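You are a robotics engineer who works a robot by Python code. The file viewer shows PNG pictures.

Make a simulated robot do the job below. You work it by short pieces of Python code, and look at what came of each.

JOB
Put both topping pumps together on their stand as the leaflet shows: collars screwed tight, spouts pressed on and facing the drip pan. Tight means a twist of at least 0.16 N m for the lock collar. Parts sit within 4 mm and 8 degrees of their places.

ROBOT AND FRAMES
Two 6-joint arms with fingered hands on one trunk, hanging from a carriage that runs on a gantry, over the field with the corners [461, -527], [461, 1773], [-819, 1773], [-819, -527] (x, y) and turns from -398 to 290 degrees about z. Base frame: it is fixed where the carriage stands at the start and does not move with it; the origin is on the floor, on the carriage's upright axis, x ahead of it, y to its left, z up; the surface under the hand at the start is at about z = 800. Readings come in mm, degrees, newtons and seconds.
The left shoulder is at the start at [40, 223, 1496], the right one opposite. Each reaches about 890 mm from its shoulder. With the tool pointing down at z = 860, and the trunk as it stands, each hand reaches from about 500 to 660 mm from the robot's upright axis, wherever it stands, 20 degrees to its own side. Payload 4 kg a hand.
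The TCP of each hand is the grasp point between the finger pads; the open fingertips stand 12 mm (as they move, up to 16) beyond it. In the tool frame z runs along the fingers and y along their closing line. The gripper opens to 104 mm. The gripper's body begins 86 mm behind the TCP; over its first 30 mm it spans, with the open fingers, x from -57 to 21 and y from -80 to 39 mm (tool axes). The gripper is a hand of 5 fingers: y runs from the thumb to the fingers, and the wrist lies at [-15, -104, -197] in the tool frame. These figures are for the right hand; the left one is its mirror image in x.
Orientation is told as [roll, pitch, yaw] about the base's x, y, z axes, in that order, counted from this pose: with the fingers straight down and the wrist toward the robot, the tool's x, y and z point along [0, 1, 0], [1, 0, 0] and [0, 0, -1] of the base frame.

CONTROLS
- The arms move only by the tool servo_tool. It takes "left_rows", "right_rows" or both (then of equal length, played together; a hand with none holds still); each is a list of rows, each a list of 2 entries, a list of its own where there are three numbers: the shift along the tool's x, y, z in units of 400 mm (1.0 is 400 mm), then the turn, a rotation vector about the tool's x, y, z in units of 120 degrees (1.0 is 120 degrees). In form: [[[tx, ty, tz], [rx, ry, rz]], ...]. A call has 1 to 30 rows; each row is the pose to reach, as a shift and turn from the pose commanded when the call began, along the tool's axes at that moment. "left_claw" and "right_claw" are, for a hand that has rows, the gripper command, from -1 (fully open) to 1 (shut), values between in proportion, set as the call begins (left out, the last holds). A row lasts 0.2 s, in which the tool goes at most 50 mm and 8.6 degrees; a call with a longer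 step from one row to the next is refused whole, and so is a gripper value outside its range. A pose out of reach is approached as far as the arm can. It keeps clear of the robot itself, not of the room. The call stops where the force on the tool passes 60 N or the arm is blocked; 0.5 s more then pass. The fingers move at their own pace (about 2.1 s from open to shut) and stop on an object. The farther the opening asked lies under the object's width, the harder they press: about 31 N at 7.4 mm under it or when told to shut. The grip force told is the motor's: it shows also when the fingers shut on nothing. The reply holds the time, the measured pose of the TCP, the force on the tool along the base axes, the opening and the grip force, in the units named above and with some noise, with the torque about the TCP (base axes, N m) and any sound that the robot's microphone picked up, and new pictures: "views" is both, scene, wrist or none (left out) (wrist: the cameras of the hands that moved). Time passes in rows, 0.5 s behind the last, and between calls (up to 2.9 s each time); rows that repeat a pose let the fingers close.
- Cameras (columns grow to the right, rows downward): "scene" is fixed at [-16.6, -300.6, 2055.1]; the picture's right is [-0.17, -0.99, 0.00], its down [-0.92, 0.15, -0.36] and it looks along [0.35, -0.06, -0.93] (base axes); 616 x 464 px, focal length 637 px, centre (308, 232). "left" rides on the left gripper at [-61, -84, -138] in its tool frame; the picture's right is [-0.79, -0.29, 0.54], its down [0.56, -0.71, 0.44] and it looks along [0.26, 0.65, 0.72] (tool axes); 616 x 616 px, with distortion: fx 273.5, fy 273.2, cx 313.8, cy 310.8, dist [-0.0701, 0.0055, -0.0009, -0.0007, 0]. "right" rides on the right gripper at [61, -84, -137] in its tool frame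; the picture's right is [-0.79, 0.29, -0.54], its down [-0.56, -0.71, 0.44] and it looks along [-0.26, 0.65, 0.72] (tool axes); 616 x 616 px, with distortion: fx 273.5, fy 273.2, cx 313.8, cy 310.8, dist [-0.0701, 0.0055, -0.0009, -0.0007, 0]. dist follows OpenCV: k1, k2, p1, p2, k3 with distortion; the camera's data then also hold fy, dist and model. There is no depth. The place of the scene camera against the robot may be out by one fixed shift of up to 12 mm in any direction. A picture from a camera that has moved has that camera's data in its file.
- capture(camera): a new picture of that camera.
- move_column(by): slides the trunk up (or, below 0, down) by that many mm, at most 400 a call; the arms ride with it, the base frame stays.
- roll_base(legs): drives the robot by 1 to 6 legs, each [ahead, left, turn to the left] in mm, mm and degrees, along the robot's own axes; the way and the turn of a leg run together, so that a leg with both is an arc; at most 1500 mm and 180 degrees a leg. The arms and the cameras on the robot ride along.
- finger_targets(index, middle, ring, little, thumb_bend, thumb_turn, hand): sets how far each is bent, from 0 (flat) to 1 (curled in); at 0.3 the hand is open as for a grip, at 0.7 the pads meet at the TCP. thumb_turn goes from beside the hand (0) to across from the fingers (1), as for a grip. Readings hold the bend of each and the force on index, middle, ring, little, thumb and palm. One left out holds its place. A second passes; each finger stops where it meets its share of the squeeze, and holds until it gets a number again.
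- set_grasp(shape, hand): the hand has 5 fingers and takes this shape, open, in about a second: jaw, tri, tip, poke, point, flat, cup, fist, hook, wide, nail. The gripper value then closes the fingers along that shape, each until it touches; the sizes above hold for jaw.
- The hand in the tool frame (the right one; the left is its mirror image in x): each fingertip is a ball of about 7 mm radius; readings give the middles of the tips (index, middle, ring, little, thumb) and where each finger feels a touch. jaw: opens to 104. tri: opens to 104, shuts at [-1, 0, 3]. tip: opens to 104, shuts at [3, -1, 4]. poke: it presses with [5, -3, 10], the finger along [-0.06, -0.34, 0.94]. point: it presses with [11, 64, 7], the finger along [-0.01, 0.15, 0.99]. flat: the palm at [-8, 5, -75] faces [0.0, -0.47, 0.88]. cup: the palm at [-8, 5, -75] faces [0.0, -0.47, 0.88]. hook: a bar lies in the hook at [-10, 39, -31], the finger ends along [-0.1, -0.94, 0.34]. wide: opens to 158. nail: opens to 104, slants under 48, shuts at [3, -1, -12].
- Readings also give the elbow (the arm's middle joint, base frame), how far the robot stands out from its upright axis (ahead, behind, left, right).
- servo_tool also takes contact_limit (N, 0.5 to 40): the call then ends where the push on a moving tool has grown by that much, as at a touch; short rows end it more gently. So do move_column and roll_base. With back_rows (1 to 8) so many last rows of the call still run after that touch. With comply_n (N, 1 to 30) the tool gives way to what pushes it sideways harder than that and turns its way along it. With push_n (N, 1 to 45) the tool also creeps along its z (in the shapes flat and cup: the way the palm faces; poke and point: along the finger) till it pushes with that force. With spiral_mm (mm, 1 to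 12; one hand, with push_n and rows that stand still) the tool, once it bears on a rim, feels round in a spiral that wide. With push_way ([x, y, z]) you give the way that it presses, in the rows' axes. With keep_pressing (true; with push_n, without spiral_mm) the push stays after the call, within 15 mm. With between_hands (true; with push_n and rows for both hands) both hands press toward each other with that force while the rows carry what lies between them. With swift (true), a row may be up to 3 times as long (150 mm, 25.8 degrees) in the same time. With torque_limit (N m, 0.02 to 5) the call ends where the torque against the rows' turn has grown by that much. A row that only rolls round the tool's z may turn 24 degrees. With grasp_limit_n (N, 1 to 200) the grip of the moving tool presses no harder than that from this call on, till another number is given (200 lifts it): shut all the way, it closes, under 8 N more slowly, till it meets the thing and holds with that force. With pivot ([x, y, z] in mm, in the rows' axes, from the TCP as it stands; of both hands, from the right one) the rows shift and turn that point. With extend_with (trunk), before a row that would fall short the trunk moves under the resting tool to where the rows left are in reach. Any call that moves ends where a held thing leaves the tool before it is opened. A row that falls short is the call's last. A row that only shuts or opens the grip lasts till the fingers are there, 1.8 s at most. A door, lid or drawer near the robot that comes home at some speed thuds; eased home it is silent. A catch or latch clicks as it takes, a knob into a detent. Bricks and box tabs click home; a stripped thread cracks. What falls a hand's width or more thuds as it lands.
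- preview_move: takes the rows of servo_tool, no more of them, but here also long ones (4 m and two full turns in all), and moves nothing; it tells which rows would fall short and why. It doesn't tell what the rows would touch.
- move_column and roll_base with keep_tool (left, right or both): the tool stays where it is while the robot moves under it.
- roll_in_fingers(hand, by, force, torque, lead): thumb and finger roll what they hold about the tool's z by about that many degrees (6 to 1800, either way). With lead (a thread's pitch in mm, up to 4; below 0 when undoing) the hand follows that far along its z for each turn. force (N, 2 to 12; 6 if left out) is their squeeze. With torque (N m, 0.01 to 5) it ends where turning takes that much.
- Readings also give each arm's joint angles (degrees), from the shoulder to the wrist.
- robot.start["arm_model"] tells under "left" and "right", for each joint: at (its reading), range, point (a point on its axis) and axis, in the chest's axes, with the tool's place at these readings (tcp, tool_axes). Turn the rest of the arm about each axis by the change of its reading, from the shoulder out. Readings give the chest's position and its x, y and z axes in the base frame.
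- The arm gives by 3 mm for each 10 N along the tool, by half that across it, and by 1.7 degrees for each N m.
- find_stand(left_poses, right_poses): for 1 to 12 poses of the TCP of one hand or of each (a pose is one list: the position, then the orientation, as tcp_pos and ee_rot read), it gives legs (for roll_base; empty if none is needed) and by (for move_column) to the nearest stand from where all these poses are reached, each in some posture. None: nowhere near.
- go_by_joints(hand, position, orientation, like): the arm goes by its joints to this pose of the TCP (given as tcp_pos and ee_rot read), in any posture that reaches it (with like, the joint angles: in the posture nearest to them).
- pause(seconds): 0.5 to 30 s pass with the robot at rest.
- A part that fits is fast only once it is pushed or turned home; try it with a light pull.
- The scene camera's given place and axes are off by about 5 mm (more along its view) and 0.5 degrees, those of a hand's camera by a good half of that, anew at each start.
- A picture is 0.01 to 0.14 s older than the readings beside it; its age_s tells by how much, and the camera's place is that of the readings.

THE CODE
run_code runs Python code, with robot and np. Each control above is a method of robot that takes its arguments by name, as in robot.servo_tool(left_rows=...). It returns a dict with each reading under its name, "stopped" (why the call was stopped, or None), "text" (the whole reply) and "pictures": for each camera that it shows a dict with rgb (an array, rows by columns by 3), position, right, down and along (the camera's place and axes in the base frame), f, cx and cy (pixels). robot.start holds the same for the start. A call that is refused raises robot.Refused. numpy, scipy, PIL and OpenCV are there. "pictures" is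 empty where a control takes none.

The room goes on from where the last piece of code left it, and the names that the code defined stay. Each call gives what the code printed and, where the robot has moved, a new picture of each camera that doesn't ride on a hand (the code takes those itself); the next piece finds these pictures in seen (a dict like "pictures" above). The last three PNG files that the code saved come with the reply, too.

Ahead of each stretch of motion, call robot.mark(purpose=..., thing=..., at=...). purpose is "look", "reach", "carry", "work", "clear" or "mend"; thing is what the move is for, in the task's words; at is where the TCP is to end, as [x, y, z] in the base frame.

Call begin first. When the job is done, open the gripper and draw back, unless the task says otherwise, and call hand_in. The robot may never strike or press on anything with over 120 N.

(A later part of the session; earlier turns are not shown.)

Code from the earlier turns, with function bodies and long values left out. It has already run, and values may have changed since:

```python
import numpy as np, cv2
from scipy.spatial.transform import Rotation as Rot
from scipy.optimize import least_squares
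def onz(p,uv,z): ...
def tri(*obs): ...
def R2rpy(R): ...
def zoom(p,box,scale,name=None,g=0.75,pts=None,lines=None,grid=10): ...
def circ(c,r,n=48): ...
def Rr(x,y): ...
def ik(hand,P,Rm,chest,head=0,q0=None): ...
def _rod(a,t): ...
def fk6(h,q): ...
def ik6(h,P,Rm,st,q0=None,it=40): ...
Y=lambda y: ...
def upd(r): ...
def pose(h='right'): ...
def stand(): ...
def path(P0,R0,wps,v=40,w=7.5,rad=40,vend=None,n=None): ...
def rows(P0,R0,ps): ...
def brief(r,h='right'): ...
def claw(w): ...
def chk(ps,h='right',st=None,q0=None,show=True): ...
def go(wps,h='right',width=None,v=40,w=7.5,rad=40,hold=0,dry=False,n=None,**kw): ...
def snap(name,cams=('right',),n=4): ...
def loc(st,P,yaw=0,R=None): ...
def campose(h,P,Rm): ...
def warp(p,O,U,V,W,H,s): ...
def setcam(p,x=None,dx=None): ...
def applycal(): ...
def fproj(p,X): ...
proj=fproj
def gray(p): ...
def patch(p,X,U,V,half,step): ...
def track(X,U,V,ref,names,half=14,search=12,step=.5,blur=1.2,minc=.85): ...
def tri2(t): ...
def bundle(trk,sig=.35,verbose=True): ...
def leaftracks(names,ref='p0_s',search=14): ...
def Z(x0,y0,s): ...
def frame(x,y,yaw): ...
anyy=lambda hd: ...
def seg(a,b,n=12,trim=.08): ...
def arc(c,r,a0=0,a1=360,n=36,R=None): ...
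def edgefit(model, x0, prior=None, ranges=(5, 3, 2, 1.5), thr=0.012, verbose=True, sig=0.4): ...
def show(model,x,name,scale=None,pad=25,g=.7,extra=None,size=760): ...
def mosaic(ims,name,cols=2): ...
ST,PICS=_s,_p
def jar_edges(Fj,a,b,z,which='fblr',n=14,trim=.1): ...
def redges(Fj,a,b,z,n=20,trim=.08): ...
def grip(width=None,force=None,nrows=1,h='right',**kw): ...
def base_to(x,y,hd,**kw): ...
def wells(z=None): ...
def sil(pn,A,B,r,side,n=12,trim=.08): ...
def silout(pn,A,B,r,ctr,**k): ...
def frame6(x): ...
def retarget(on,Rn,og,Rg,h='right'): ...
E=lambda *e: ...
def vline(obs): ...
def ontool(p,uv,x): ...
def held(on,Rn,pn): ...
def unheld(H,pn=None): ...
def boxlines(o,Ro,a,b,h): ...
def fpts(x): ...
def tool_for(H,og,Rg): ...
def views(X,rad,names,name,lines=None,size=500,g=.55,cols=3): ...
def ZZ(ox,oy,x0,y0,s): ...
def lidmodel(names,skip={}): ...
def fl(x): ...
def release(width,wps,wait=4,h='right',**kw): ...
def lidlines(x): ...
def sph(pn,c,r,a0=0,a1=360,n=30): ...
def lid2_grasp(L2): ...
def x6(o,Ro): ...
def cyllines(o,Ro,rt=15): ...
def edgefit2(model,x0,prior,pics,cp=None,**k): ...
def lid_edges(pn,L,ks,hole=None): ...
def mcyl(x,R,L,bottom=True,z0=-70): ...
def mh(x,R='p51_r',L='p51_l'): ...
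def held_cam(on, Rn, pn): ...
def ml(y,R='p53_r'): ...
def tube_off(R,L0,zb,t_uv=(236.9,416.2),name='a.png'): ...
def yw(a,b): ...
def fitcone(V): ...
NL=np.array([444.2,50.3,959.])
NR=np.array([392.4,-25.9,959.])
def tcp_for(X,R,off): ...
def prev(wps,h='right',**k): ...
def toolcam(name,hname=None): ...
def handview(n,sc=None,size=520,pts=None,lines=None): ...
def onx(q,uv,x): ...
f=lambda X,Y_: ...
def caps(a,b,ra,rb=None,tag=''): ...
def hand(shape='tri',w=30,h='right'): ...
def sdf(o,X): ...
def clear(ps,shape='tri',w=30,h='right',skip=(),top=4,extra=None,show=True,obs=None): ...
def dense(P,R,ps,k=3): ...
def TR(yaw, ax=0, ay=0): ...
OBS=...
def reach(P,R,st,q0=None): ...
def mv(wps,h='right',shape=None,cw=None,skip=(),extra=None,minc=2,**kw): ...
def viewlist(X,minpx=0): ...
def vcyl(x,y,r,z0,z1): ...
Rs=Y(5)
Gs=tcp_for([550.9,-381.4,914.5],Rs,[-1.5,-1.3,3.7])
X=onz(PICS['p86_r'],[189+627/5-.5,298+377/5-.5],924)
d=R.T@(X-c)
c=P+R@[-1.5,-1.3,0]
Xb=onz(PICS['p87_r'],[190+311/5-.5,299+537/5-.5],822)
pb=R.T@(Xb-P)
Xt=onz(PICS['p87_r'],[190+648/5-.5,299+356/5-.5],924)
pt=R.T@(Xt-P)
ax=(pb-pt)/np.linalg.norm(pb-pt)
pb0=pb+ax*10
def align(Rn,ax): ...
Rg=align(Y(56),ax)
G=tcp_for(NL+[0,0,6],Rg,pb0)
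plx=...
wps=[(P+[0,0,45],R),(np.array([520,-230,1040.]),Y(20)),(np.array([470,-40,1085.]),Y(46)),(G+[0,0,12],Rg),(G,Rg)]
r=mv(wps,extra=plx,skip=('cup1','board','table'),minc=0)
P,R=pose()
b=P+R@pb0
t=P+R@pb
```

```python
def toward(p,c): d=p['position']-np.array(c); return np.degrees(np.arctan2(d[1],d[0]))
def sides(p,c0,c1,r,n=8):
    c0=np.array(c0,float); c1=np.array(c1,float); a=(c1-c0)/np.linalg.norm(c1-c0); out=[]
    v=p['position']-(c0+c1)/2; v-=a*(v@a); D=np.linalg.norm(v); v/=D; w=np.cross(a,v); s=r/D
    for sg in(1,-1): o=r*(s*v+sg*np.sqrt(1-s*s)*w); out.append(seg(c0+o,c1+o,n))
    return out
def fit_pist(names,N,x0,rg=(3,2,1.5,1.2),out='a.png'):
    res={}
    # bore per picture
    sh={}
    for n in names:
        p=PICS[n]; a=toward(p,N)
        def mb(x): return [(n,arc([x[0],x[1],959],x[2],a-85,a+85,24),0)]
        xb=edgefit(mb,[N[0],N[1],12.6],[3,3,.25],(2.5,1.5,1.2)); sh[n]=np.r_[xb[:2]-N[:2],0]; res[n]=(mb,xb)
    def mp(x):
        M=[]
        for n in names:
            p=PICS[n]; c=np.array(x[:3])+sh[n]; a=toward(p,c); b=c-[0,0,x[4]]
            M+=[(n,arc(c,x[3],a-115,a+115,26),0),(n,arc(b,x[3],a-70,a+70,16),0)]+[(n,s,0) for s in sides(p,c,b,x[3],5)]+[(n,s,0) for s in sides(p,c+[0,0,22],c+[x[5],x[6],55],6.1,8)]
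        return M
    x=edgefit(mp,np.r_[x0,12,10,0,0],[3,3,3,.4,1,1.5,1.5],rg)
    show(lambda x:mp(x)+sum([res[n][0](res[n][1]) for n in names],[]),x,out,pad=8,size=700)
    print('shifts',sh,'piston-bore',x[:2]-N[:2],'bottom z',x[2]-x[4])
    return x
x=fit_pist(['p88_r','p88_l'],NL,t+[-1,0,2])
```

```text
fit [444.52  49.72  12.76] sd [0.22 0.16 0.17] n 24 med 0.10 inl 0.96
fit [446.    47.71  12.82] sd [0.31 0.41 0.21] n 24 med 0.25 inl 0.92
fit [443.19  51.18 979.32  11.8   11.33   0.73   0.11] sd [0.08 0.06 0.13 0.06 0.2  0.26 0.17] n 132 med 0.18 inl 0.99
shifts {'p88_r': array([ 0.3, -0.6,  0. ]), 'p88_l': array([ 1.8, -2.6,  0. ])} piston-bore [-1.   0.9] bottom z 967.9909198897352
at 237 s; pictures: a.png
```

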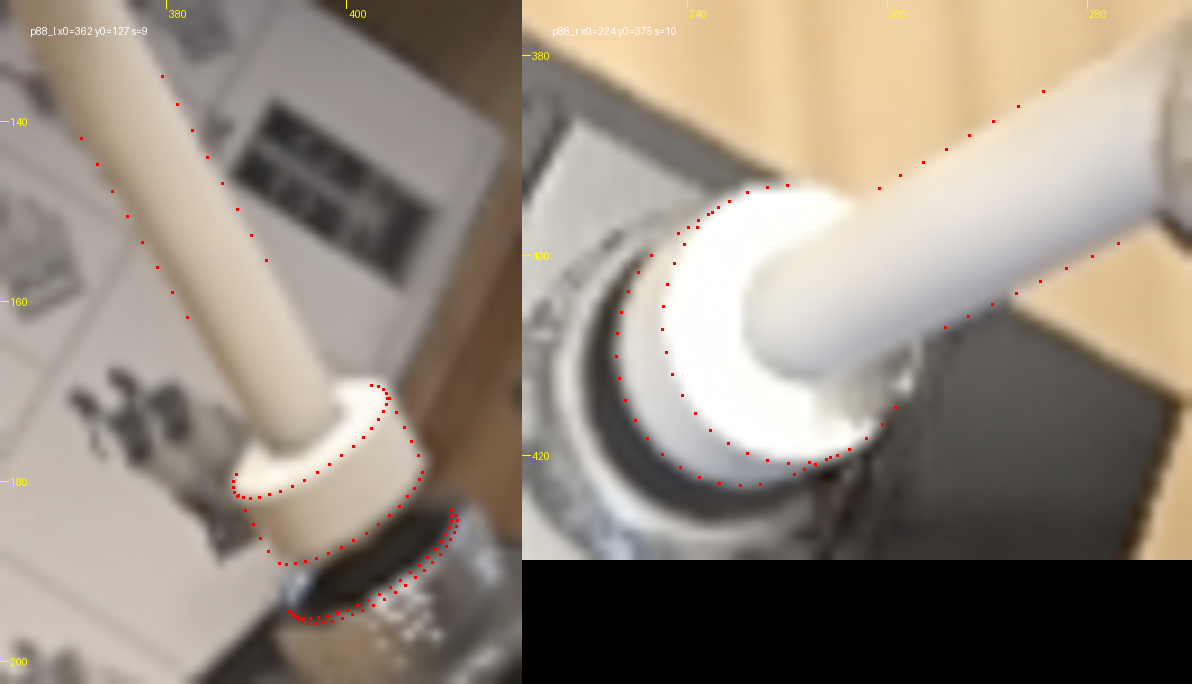

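```python
def fit_pist(names,N,x0,rg=(3,2,1.5,1.2),out='a.png',zp=.5):
    sh={}; MB=[]
    for n in names:
        p=PICS[n]; a=toward(p,N)
        mb=lambda x,n=n,a=a:[(n,arc([x[0],x[1],959],x[2],a-75,a+75,24),0)]
        xb=edgefit(mb,[N[0],N[1],12.7],[3,3,.1],(2.5,1.5,1.2)); sh[n]=np.r_[xb[:2]-N[:2],0]; MB+=mb(xb)
    def mp(x):
        M=[]
        for n in names:
            p=PICS[n]; c=np.array(x[:3])+sh[n]; a=toward(p,c); b=c-[0,0,x[4]]
            M+=[(n,arc(c,x[3],a-115,a+115,26),0),(n,arc(b,x[3],a-70,a+70,16),0)]+[(n,s,0) for s in sides(p,c,b,x[3],5)]+[(n,s,0) for s in sides(p,c+[0,0,22],c+[x[5],x[6],55],6.1,8)]
        return M
    x=edgefit(mp,np.r_[x0,11.8,11.3,0,0],[3,3,zp,.1,.3,1.5,1.5],rg)
    show(lambda x:mp(x)+MB,x,out,pad=8,size=700)
    print('shifts',sh,'piston-bore',x[:2]-N[:2],'bottom z',x[2]-x[4])
    return x
P,R=pose()
r=upd(robot.servo_tool(right_rows=rows(P,R,[(P+[.5,-.7,-3.5],R),(P+[.7,-1,-5.5],R)]))); brief(r)
snap('p89',('right','left'))
P,R=pose(); b=P+R@pb0
x=fit_pist(['p89_r'],NL,[NL[0],NL[1],b[2]+11.3+.5],zp=.05)
zoom(PICS['p89_l'],(370,150,440,220),10,'b.png')
```

```text
t=237.7 right pos [442.8, 50.4, 1067.1] rot [-0.1, -2.7, 56.0] F [0.5, -0.6, -0.1] T [0.01, -0.02, -0.01] w 1.7 g 12.6 ff [6.6, 8.1, 0.0, 0.0, 10.4, 0.0]
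   right_touch : [[1.7, 4.9, 3.8], [-8.0, 7.1, 4.1], None, None, [-1.8, -2.8, 3.2]]
   right joints allow a turn about the tool's z of : [10.0, -50.0]
fit [445.41  49.79  12.61] sd [0.15 0.14 0.09] n 24 med 0.19 inl 0.96
fit [442.11  49.37 973.8   11.86  11.32   0.83  -0.02] sd [0.11 0.07 0.05 0.06 0.24 1.23 0.46] n 67 med 0.09 inl 0.99
shifts {'p89_r': array([ 1.2, -0.5,  0. ])} piston-bore [-2.1 -0.9] bottom z 962.4796228129486
at 238 s; pictures: scene, a.png, b.png
```

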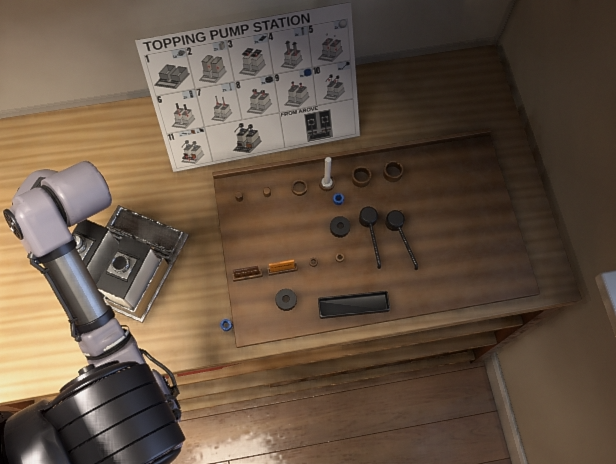

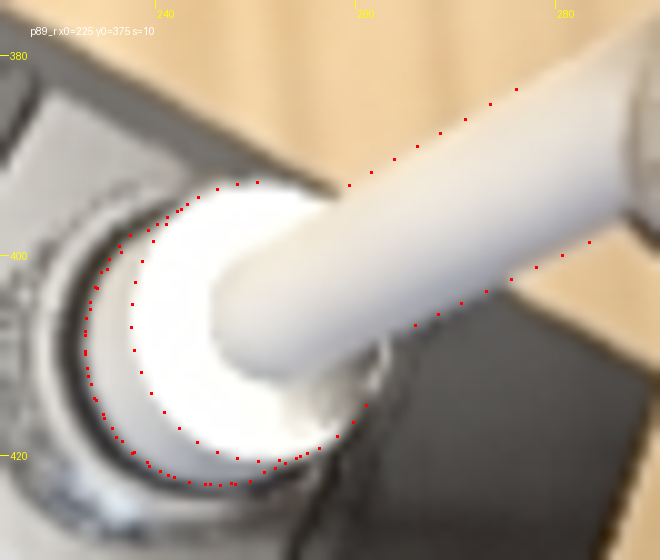

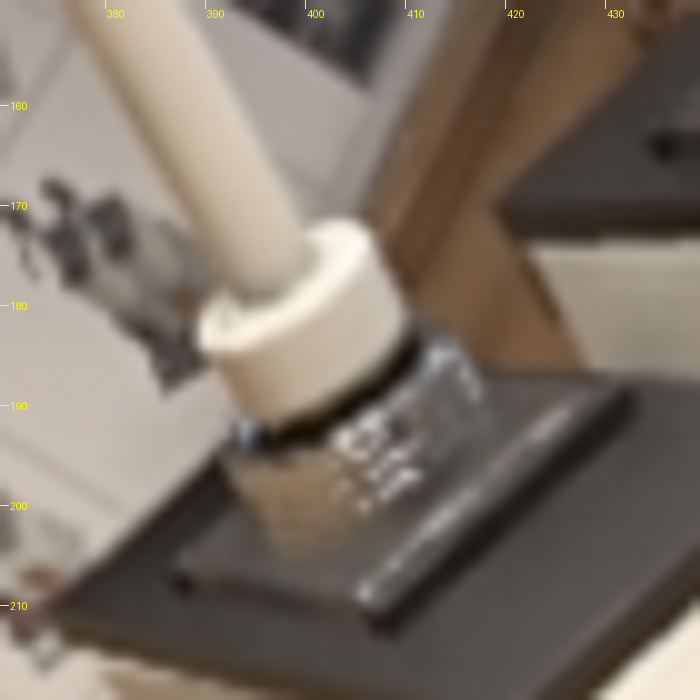

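```python
def outpol(p,C,c):
    uv=proj(p,C); t=np.gradient(uv,axis=0); nr=np.c_[-t[:,1],t[:,0]]; return int(np.sign((nr*(uv-proj(p,np.array(c,float)))).sum()))
def fit_pist(names,N,x0,rg=(3,2,1.5,1.2),out='a.png',zp=.5,span=70):
    sh={}; MB=[]
    for n in names:
        p=PICS[n]; a=toward(p,N); pol=outpol(p,arc(N,12.7,a-70,a+70),N)
        mb=lambda x,n=n,a=a,pol=pol:[(n,arc([x[0],x[1],959],x[2],a-span,a+span,24),pol)]
        xb=edgefit(mb,[N[0],N[1],12.7],[3,3,.1],(3.5,2,1.2)); sh[n]=np.r_[xb[:2]-N[:2],0]; MB+=mb(xb)
    def mp(x):
        M=[]
        for n in names:
            p=PICS[n]; c=np.array(x[:3])+sh[n]; a=toward(p,c); b=c-[0,0,x[4]]; C1=arc(c,x[3],a-115,a+115,26); pol=-outpol(p,C1,c)
            M+=[(n,C1,pol),(n,arc(b,x[3],a-70,a+70,16),pol)]+[(n,s,0) for s in sides(p,c,b,x[3],5)]+[(n,s,0) for s in sides(p,c+[0,0,22],c+[x[5],x[6],55],6.1,8)]
        return M
    x=edgefit(mp,np.r_[x0,11.8,11.3,0,0],[3,3,zp,.1,.3,1.5,1.5],rg)
    show(lambda x:mp(x)+MB,x,out,pad=8,size=700)
    print('shifts',sh,'piston-bore',x[:2]-N[:2],'bottom z',x[2]-x[4])
    return x
x=fit_pist(['p89_r'],NL,[NL[0],NL[1],b[2]+11.3+.5],zp=.05)
```

```text
fit [442.98  49.34  12.76] sd [0.15 0.13 0.1 ] n 24 med 0.16 inl 1.00
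fit [444.53  49.81 973.8   11.86  11.33   0.9    0.02] sd [0.11 0.07 0.05 0.06 0.24 1.23 0.46] n 67 med 0.09 inl 0.99
shifts {'p89_r': array([-1.2, -1. ,  0. ])} piston-bore [ 0.3 -0.5] bottom z 962.4715562779687
at 238 s; pictures: a.png
```

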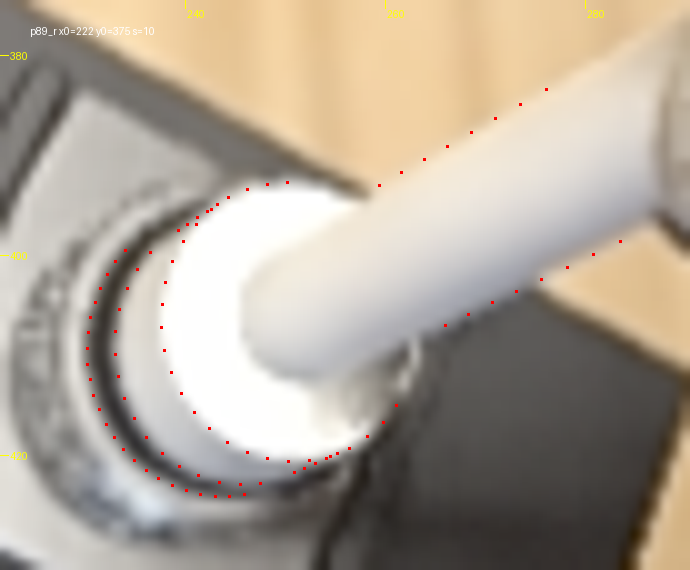

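```python
P,R=pose(); d=np.array([-.2,.3,0])
ps=[(P+d+[0,0,-z],R) for z in (2,4,7,11,18,26,34,42,50,58,66,74,82,90)]
r=upd(robot.servo_tool(right_rows=rows(P,R,ps),contact_limit=2.5)); brief(r)
snap('p90',('right','left'))
mosaic([zoom(PICS['p90_r'],(220,340,340,450),6),zoom(PICS['p90_l'],(350,110,450,220),6)],'a.png')
```

```text
t=241.4 right pos [442.8, 50.4, 1004.7] rot [-0.1, -2.7, 56.0] F [-0.4, -0.3, 2.1] T [0.0, -0.02, 0.0] w 1.8 g 12.6 ff [6.7, 9.6, 0.0, 0.0, 11.7, 0.0]
   STOPPED: stopped in row 12 (right hand): the force on the tool changed by as much as was asked; the commanded pose now lies on the row's line, as far along as the tool got
   right_touch : [[1.6, 5.2, 3.6], [-6.6, 7.2, 4.0], None, None, [-2.8, -2.6, 3.0]]
   right joints allow a turn about the tool's z of : [10.0, -70.0]
   stopped in row 12 (right hand) : the force on the tool changed by as much as was asked; the commanded pose now lies on the row's line, as far along as the tool got
at 241 s; pictures: scene, a.png
```

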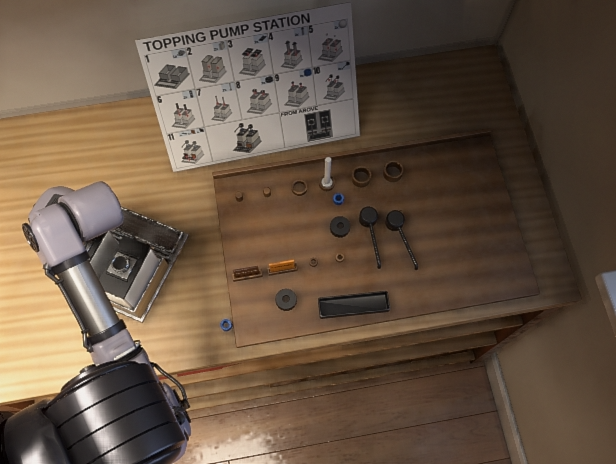

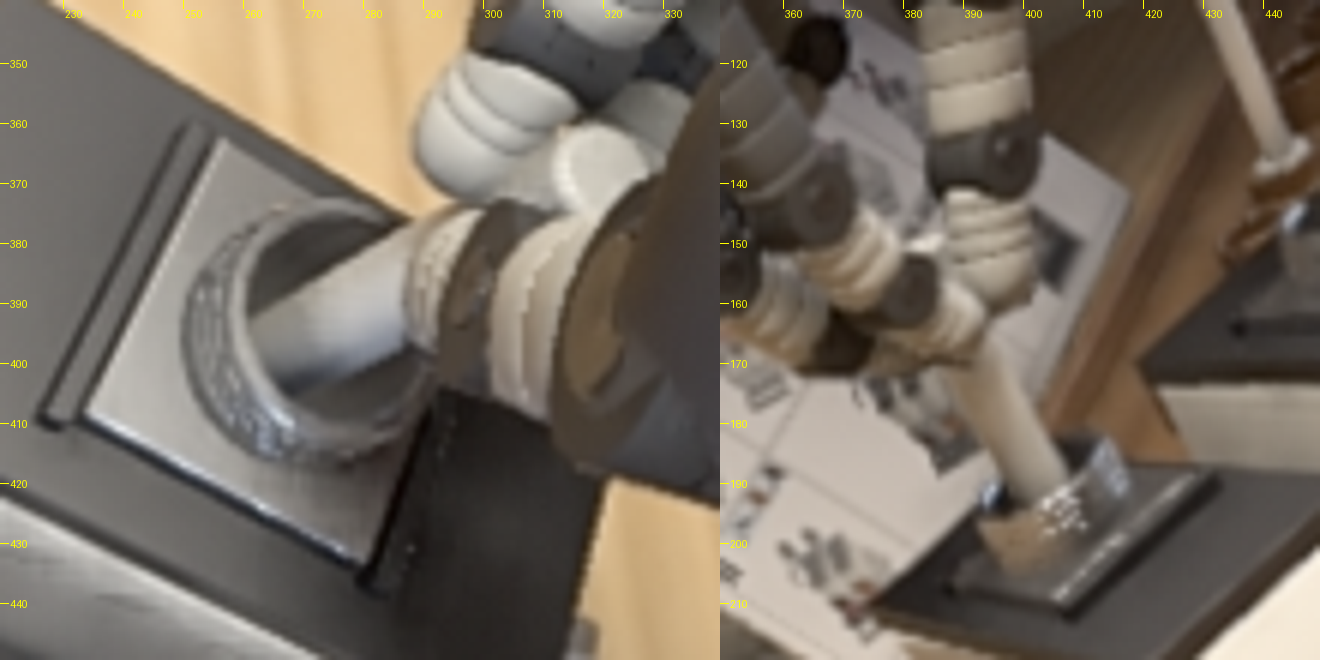

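```python
P,R=pose()
robot.mark(purpose='clear',thing='first plunger',at=list(P+[0,0,38]))
r=release(28,[(P+[0,0,38],R)],wait=3)
snap('p91',('right','left'))
Rs=Y(5); Gs=tcp_for([550.6,-441.4,914.5],Rs,[-2.6,.8,3.7]); print(Gs)
OBS['rodL']=('cyl',444.2,50.3,8,950,1018)
mosaic([zoom(PICS['p91_r'],(220,340,340,450),6),zoom(PICS['p91_l'],(350,110,450,220),6)],'a.png')
wps=[(np.array([480,-200,1030.]),Y(22)),(Gs+[0,8,50],Rs),(Gs+[0,0,30],Rs)]
ps=mv(wps,dry=True)
```

```text
chk right rows 6 err 0.0 margin (18, 5) qend [  6.2  -5.1 116.4  17.6 -89.7 -32.1] elbow ymin -92.0 xmax 98.0 zmin 1113.0
t=244.0 right pos [440.7, 50.5, 1041.8] rot [-0.2, -2.7, 56.0] F [-0.3, -0.8, 0.2] T [-0.01, -0.01, 0.02] w 27.9 g 0.1 ff [0.0, 0.1, 0.1, 0.0, 0.0, 0.0]
   right joints allow a turn about the tool's z of : [10.0, -60.0]
[ 549.6 -438.9  918.2]
chk right rows 15 err 0.0 margin (21, 0) qend [ -5.3  53.9  71.   58.1 -36.9  -1.9] elbow ymin -424.0 xmax 150.0 zmin 1111.0
clear [(12.5, 'rodL', 'indextip', 3), (18.4, 'rod2', 'middletip', 44), (70.8, 'neckL', 'indextip', 4), (73.5, 'neckR', 'thumbtip', 5)]
at 244 s; pictures: scene, a.png
```

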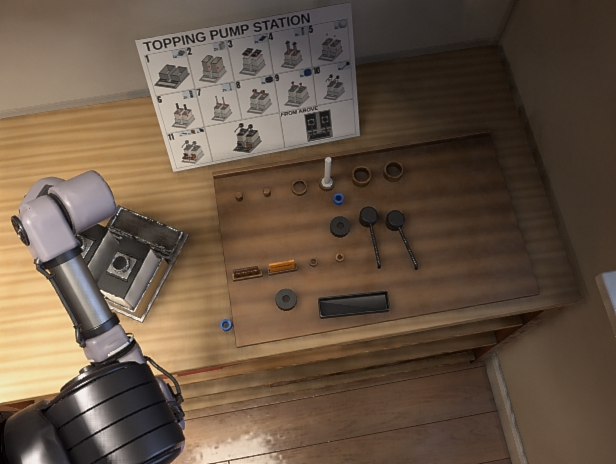

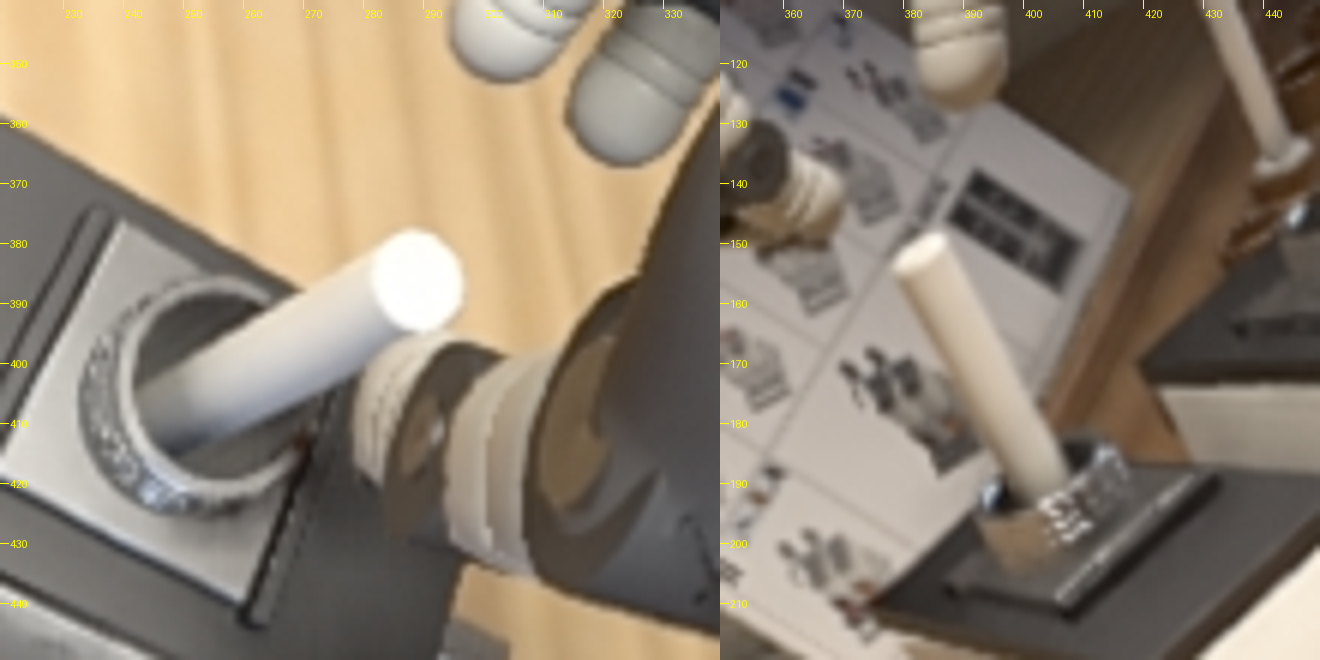

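```python
print('rod L top',tri((PICS['p91_r'],[288.7,386.2]),(PICS['p91_l'],[382.7,151.7])))
robot.mark(purpose='reach',thing='second plunger',at=list(Gs))
r=mv(wps)
snap('p92',('right','left'))
views([550.6,-441.4,880],70,['p92_r','p92_l'],'a.png',lines=vcyl(550.6,-441.4,6.1,823,924)+[circ([550.6,-441.4,823],11.8)],size=850)
```

```text
rod L top (array([ 445.3,   48.6, 1013.6]), [0.14, 0.08])
chk right rows 15 err 0.0 margin (21, 0) qend [ -5.3  53.9  71.   58.1 -36.9  -1.9] elbow ymin -424.0 xmax 150.0 zmin 1111.0
clear [(12.5, 'rodL', 'indextip', 3), (18.4, 'rod2', 'middletip', 44), (70.8, 'neckL', 'indextip', 4), (73.5, 'neckR', 'thumbtip', 5)]
t=247.5 right pos [550.1, -440.1, 948.6] rot [0.2, 0.1, 4.8] F [-0.7, -0.7, 0.6] T [0.03, 0.02, 0.02] w 27.6 g 0.1 ff [0.0, 0.0, 0.0, 0.1, 0.0, 0.1]
   right joints allow a turn about the tool's z of : [120.0, -40.0]
at 247 s; pictures: scene, a.png
```

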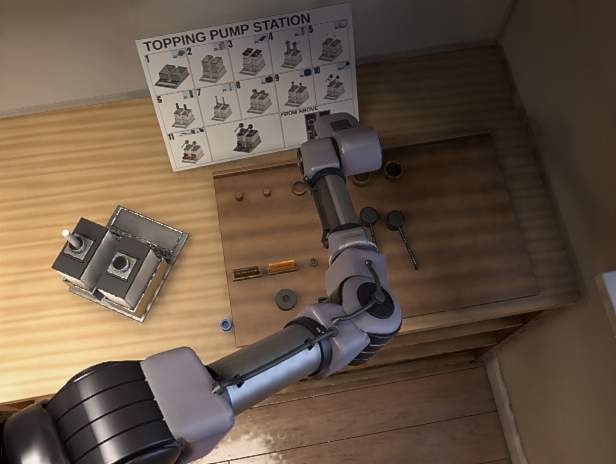

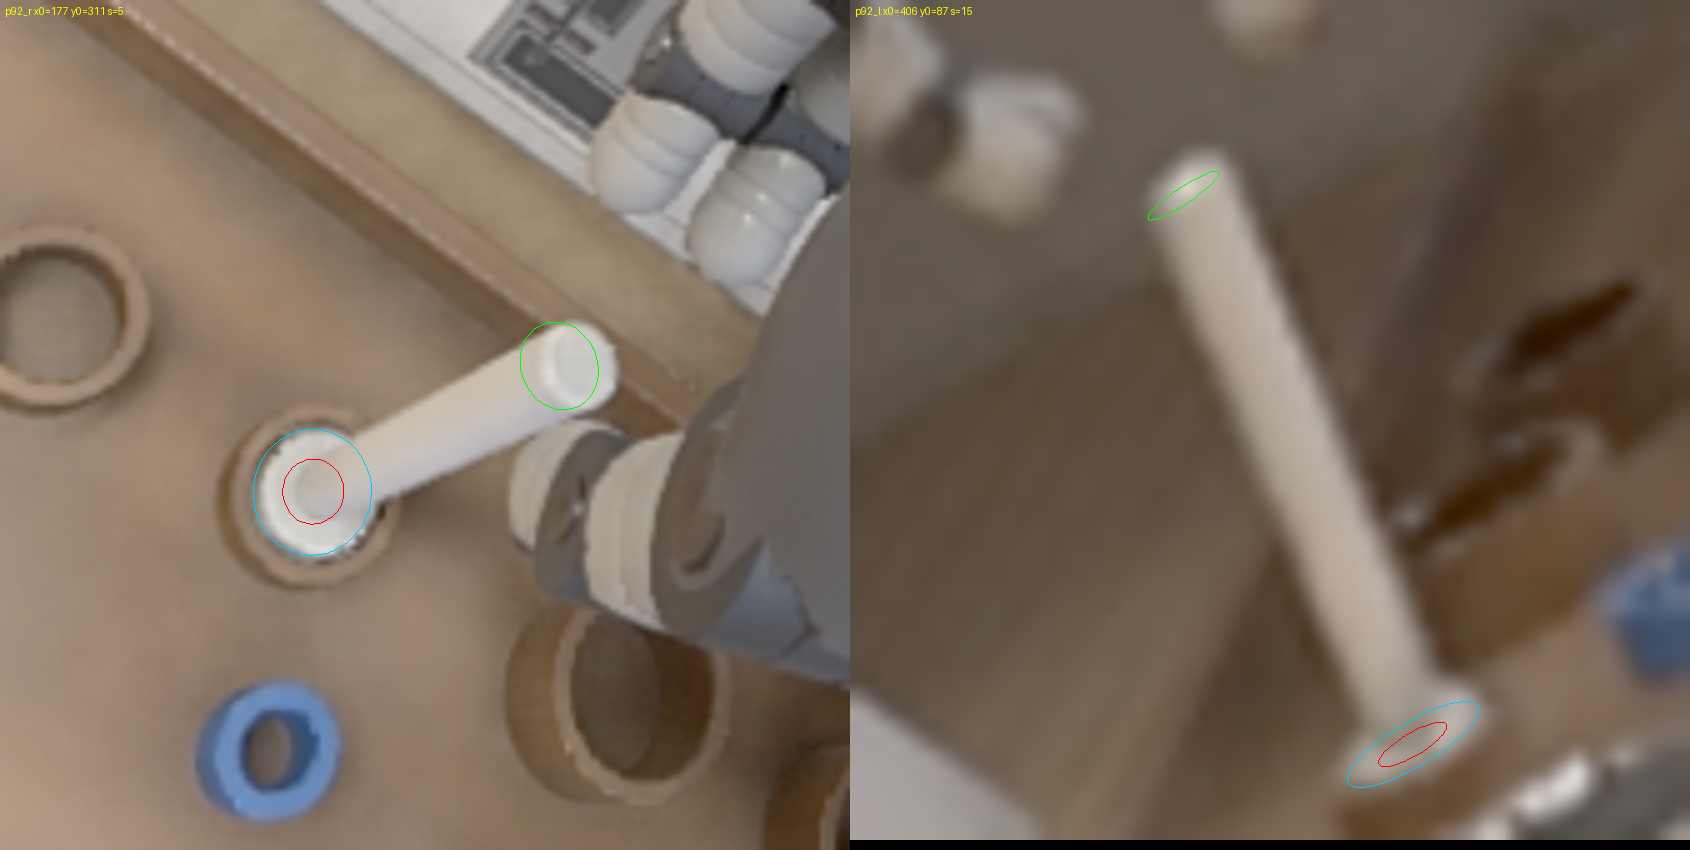

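```python
X=onz(PICS['p92_r'],[177+577/5-.5,311+366/5-.5],925); print(X)
OBS['rod2']=('cyl',X[0],X[1],6.1,812,925); OBS['rodL']=('cyl',445,49,8,950,1014)
Gs=tcp_for([X[0],X[1],914.5],Rs,[-3.2,1,3.7])
r=mv([(Gs+[0,0,18],Rs),(Gs,Rs)],v=18,rad=8)
snap('p93',('right',))
P,R=pose(); c=P+R@[-3.2,1,0]
views([550.6,-441.4,880],60,['p93_r'],'a.png',lines=vcyl(c[0],c[1],6.1,823,925)+[circ([c[0],c[1],823],11.8)],size=900)
```

```text
[ 551.5 -443.3  925. ]
chk right rows 4 err 0.0 margin (44, 3) qend [ -0.3  49.5  63.7  58.7 -36.3  -9.6] elbow ymin -390.0 xmax 161.0 zmin 1229.0
clear [(7.7, 'rod2', 'middletip', 6), (81.3, 'cup2', 'indextip', 11), (86.5, 'ring2', 'thumbtip', 11), (88.8, 'lip', 'middletip', 11)]
t=248.6 right pos [549.9, -438.5, 917.0] rot [0.0, -0.2, 5.2] F [0.3, 0.3, 0.1] T [-0.02, 0.03, -0.03] w 27.6 g 0.1 ff [0.0, 0.0, 0.0, 0.0, 0.1, 0.0]
   right joints allow a turn about the tool's z of : [110.0, -30.0]
at 249 s; pictures: scene, a.png
```

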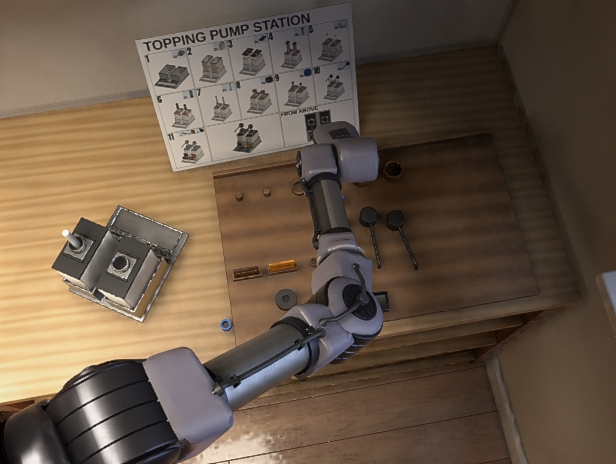

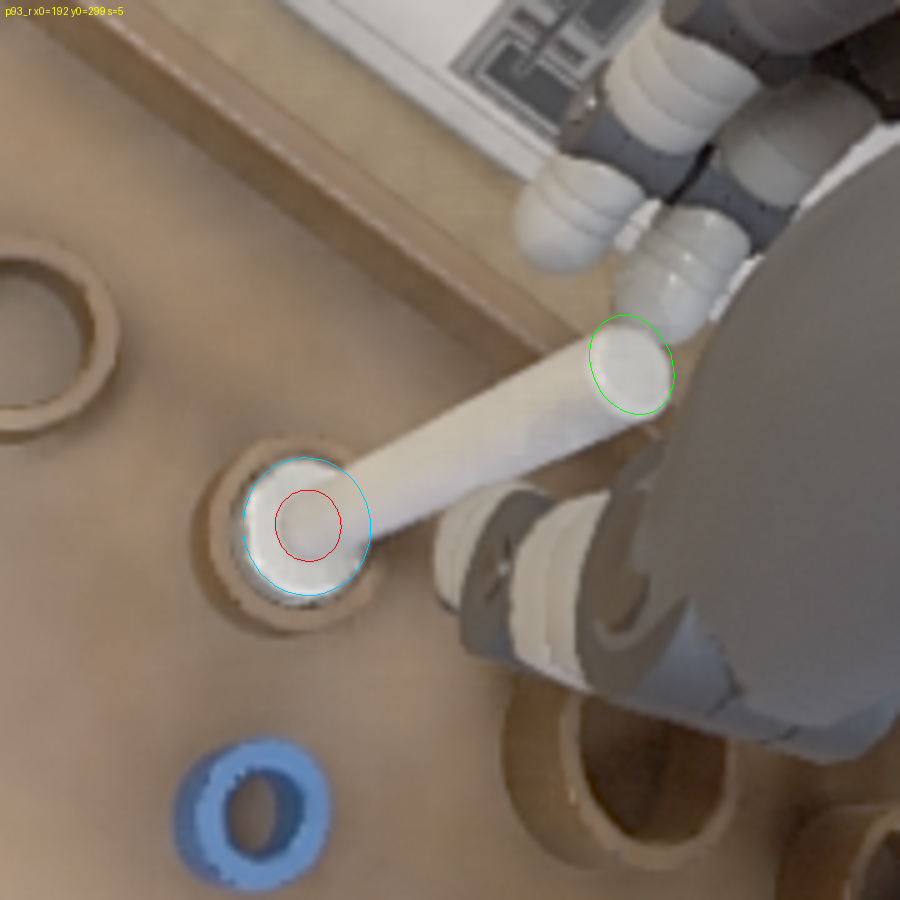

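```python
r=upd(robot.servo_tool(right_rows=[[[0,0,0],[0,0,0]]]*5,right_claw=1.0,grasp_limit_n=12)); brief(r); print(r['right_fingertips'])
snap('p94',('right',))
P,R=pose(); c=P+R@[-3.2,1,0]
views([550.6,-441.4,880],60,['p94_r'],'a.png',lines=vcyl(c[0],c[1],6.1,823,925)+[circ([c[0],c[1],823],11.8)],size=900)
```

```text
t=250.9 right pos [549.7, -439.3, 917.2] rot [-0.1, -0.3, 5.1] F [0.5, 0.5, 1.1] T [-0.04, -0.01, 0.01] w 1.3 g 8.6 ff [2.9, 6.2, 0.0, 0.1, 8.2, 0.1]
   left_mean force : [0.04, 0.09, 0.1]
   right_mean force : [0.04, 0.03, 0.22]
   right_touch : [[1.2, 4.4, 3.1], [-6.9, 6.2, 4.2], None, None, [-2.2, -3.0, 3.2]]
   right joints allow a turn about the tool's z of : [110.0, -30.0]
[[5.7, 7.2, 3.9], [-10.4, 9.9, 3.2], [-26.0, -8.0, -63.3], [-42.0, -9.3, -68.0], [-0.6, -9.7, 2.6]]
at 251 s; pictures: scene, a.png
```

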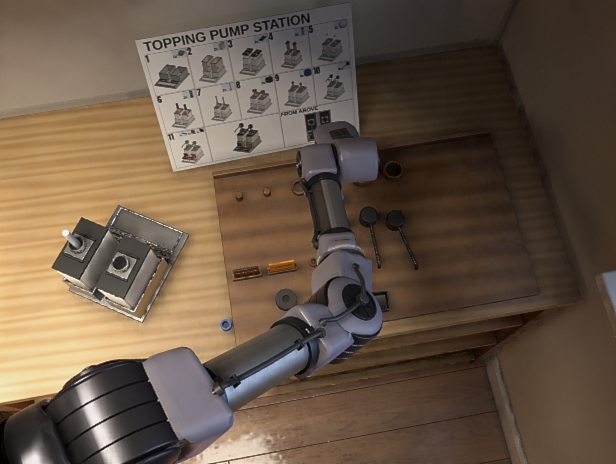

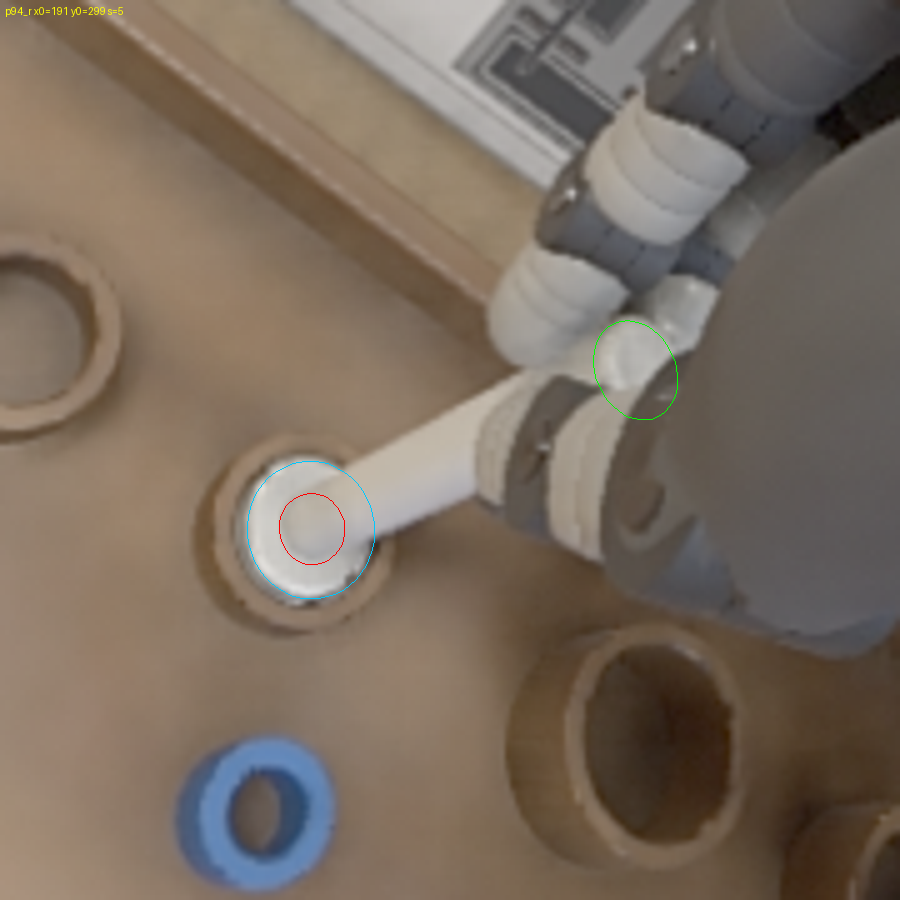

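```python
pb0=np.array([-3.2,1.3,104.6]); del OBS['rod2']
Rg=Y(40); G=tcp_for(NR+[0,0,4.5],Rg,pb0); print(G)
plx=caps([-3.2,1,15],[-3.2,1.3,95],6.2,6.2,'rod')+[(pb0+np.array([6*np.cos(a),6*np.sin(a),-6.5]),6.5,'piston') for a in np.arange(8)*np.pi/4]
wps=[(P+[0,0,45],R),(np.array([500,-270,1030.]),Y(16)),(np.array([425,-105,1085.]),Y(33)),(G+[0,0,12],Rg),(G,Rg)]
robot.mark(purpose='carry',thing='second plunger',at=list(G+[0,0,-62]))
r=mv(wps,extra=plx,skip=('cup2','board','table'),minc=0)
snap('p95',('right','left'))
P,R=pose(); b=P+R@pb0; print(b-NR)
x=fit_pist(['p95_r'],NR,[b[0],b[1],b[2]+11.3],zp=.05)
zoom(PICS['p95_l'],(420,105,490,175),10,'b.png',lines=[circ(NR,12.7),circ(b,11.8)])
```

```text
[ 389.3  -24.3 1068.1]
chk right rows 15 err 0.0 margin (9, 12) qend [ -5.   -0.3 133.4  11.9 -93.1 -16. ] elbow ymin -435.0 xmax 153.0 zmin 1107.0
clear [(4.5, 'neckR', 'piston', 44), (22.4, 'ring2', 'piston', 0), (23.5, 'jarR', 'piston', 44), (33.6, 'cup1', 'piston', 0)]
t=254.3 right pos [389.9, -24.3, 1066.9] rot [-0.1, -0.1, 39.8] F [0.2, 0.2, -0.4] T [-0.01, 0.01, 0.0] w 1.2 g 11.5 ff [3.9, 10.3, 0.0, 0.0, 11.4, 0.0]
   right_touch : [[0.1, 4.8, 3.1], [-6.5, 6.2, 3.9], None, None, [-2.0, -4.1, 2.6]]
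   right joints allow a turn about the tool's z of : [10.0, -70.0]
[ 0.8 -0.   3.3]
fit [390.53 -24.81  12.71] sd [0.16 0.19 0.1 ] n 20 med 0.13 inl 0.75
fit [392.31 -25.61 973.61  11.84  11.41   0.45  -1.57] sd [0.12 0.06 0.05 0.06 0.25 1.29 0.19] n 68 med 0.18 inl 0.99
shifts {'p95_r': array([-1.9,  1.1,  0. ])} piston-bore [-0.1  0.3] bottom z 962.201552879066
at 254 s; pictures: scene, a.png, b.png
```

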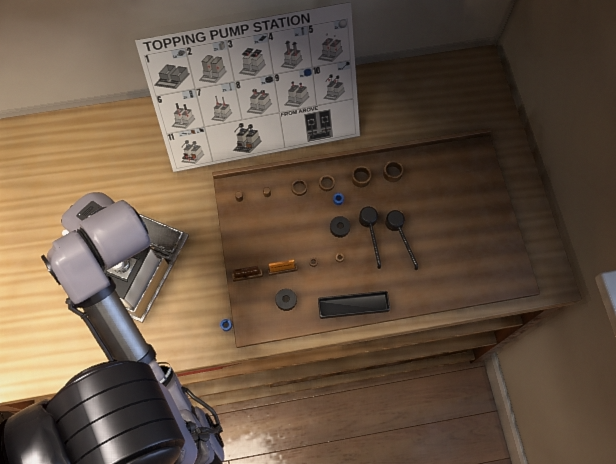

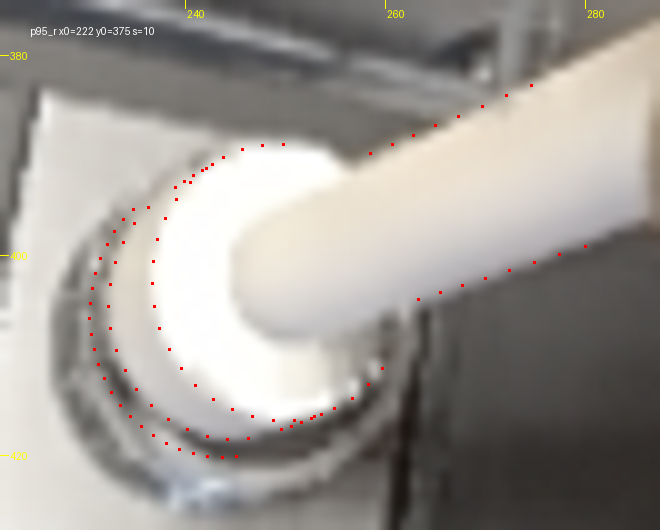

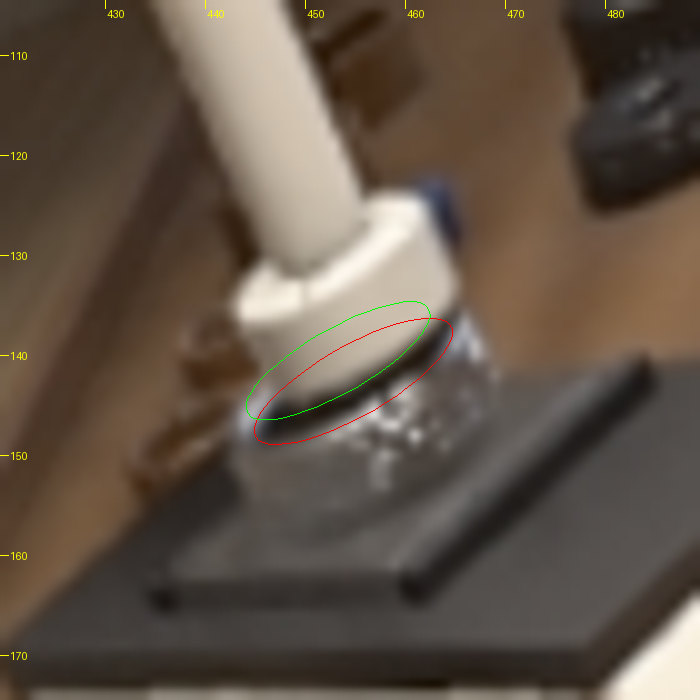

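```python
zoom(PICS['p95_r'],(220,380,275,432),17,'a.png',g=1.0,grid=5)
```

```text
at 254 s; pictures: a.png
```

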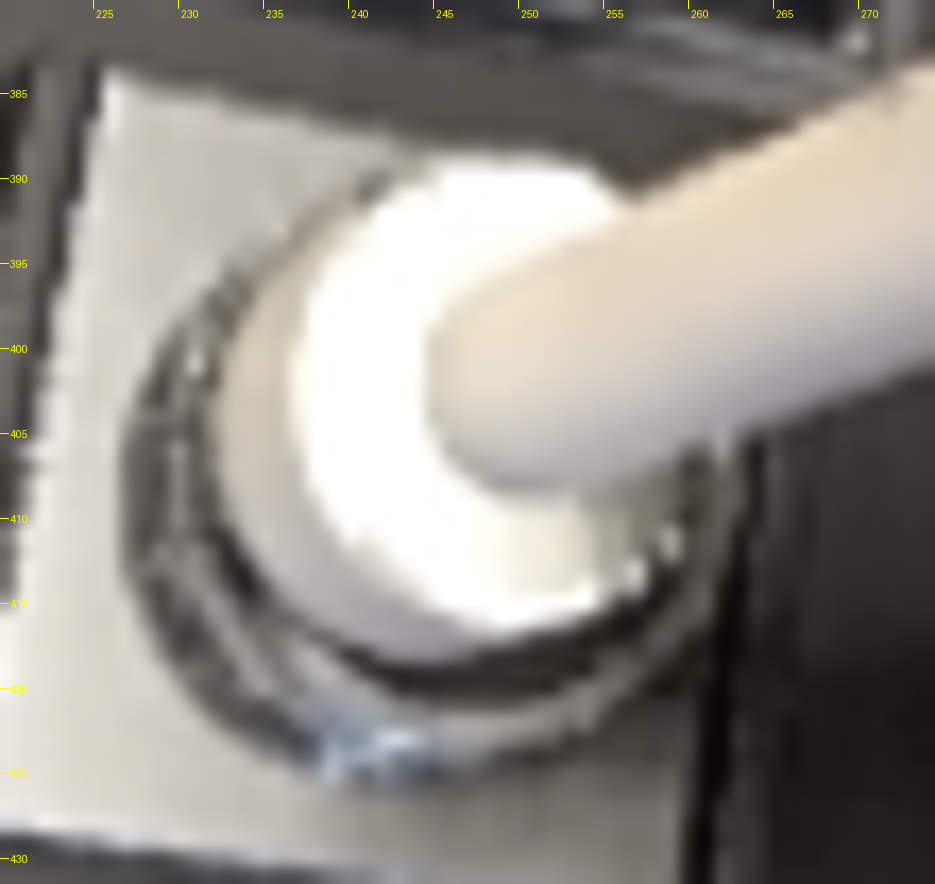

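```python
def fitc(p,uvs,z,r=None):
    X=onz(p,np.array(uvs,float),z)[:,:2]
    f=lambda x:np.linalg.norm(X-x[:2],axis=1)-(r or x[2])
    s=least_squares(f,np.r_[X.mean(0),10.]); print('circle',s.x,'res',f(s.x)); return s.x
def zc(pts,x0,y0,s): return np.array(pts,float)/s-.5+[x0,y0]
p=PICS['p95_r']
pts=zc([(300,635),(345,667),(400,695),(470,708),(540,700),(600,668),(660,610),(700,520),(712,460)],220,380,17)
cb=fitc(p,pts,959); cb2=fitc(p,pts,959,12.7)
pc=np.array([392.31-1.9,-25.61+1.1]); print('piston-bore',pc-cb2[:2])
zoom(p,(220,380,275,432),17,'a.png',g=1.0,grid=5,lines=[circ([cb2[0],cb2[1],959],12.7),circ([pc[0],pc[1],962.2],11.8),circ([cb2[0],cb2[1],959],15),circ([cb2[0],cb2[1],945],15.5)])
```

```text
circle [393.5 -26.   13.6] res [ 0.1 -0.1 -0.1 -0.   0.1 -0.   0.  -0.1  0.1]
circle [393.4 -27.2  10. ] res [ 0.6  0.1 -0.  -0.2 -0.1 -0.2 -0.1  0.1  0.6]
piston-bore [-3.   2.7]
at 254 s; pictures: a.png
```

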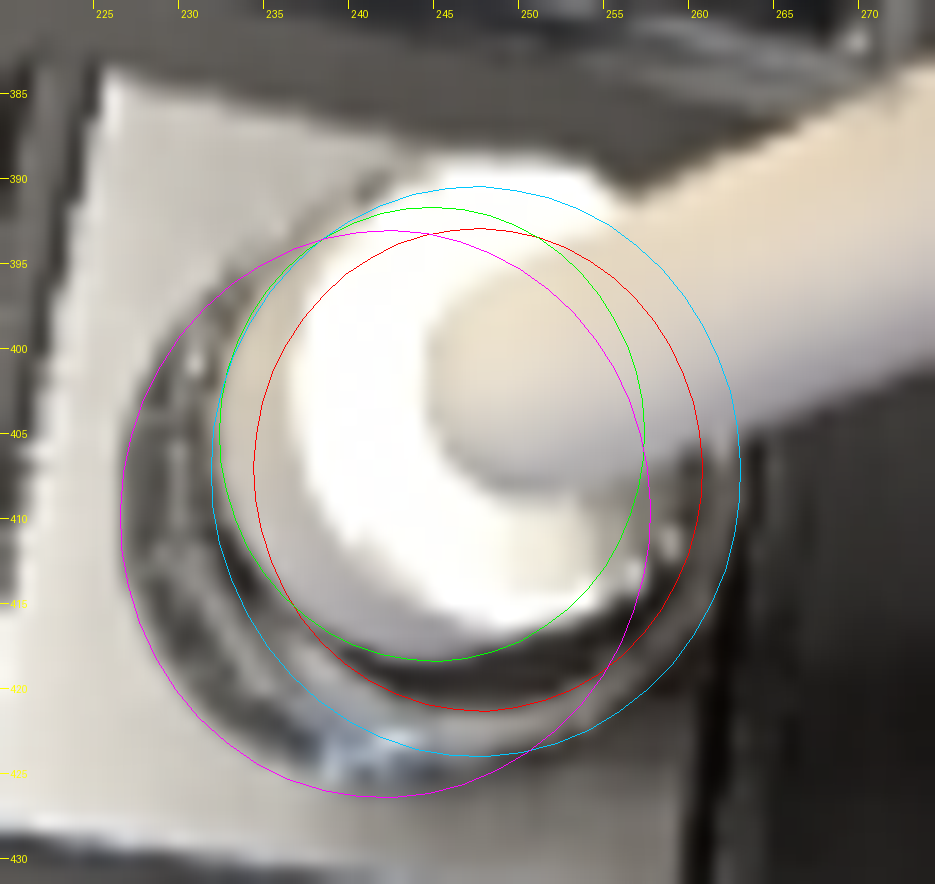

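```python
P,R=pose()
r=upd(robot.servo_tool(right_rows=rows(P,R,[(P+[1.8,-1.7,0],R),(P+[2.6,-2.5,0],R)]))); brief(r)
snap('p96',('right','left'))
P,R=pose(); b=P+R@pb0; print(b-NR)
x=fit_pist(['p96_r'],NR+[1,-1.3,0],[b[0]-2.8,b[1]+1.4,b[2]+11.3],zp=.05,span=80)
mosaic([zoom(PICS['p96_r'],(220,380,275,432),13,g=1.0,grid=5),zoom(PICS['p96_l'],(420,105,490,175),10)],'b.png')
```

```text
t=255.0 right pos [393.0, -27.4, 1067.4] rot [-0.1, -0.1, 39.7] F [-0.2, -0.3, -0.2] T [0.01, 0.0, 0.03] w 1.2 g 11.6 ff [3.9, 10.8, 0.0, 0.1, 12.0, 0.0]
   right_touch : [[0.7, 4.5, 3.2], [-7.8, 6.9, 4.9], None, None, [-2.1, -4.4, 3.0]]
   right joints allow a turn about the tool's z of : [20.0, -70.0]
[ 3.9 -3.2  3.8]
fit [393.41 -28.34  12.8 ] sd [0.16 0.13 0.09] n 24 med 0.19 inl 0.96
fit [392.91 -27.57 974.11  11.87  11.28   0.21  -1.41] sd [0.12 0.07 0.05 0.06 0.25 1.27 0.18] n 67 med 0.17 inl 0.99
shifts {'p96_r': array([ 0. , -1.1,  0. ])} piston-bore [-0.5 -0.4] bottom z 962.833437575201
at 255 s; pictures: scene, a.png, b.png
```

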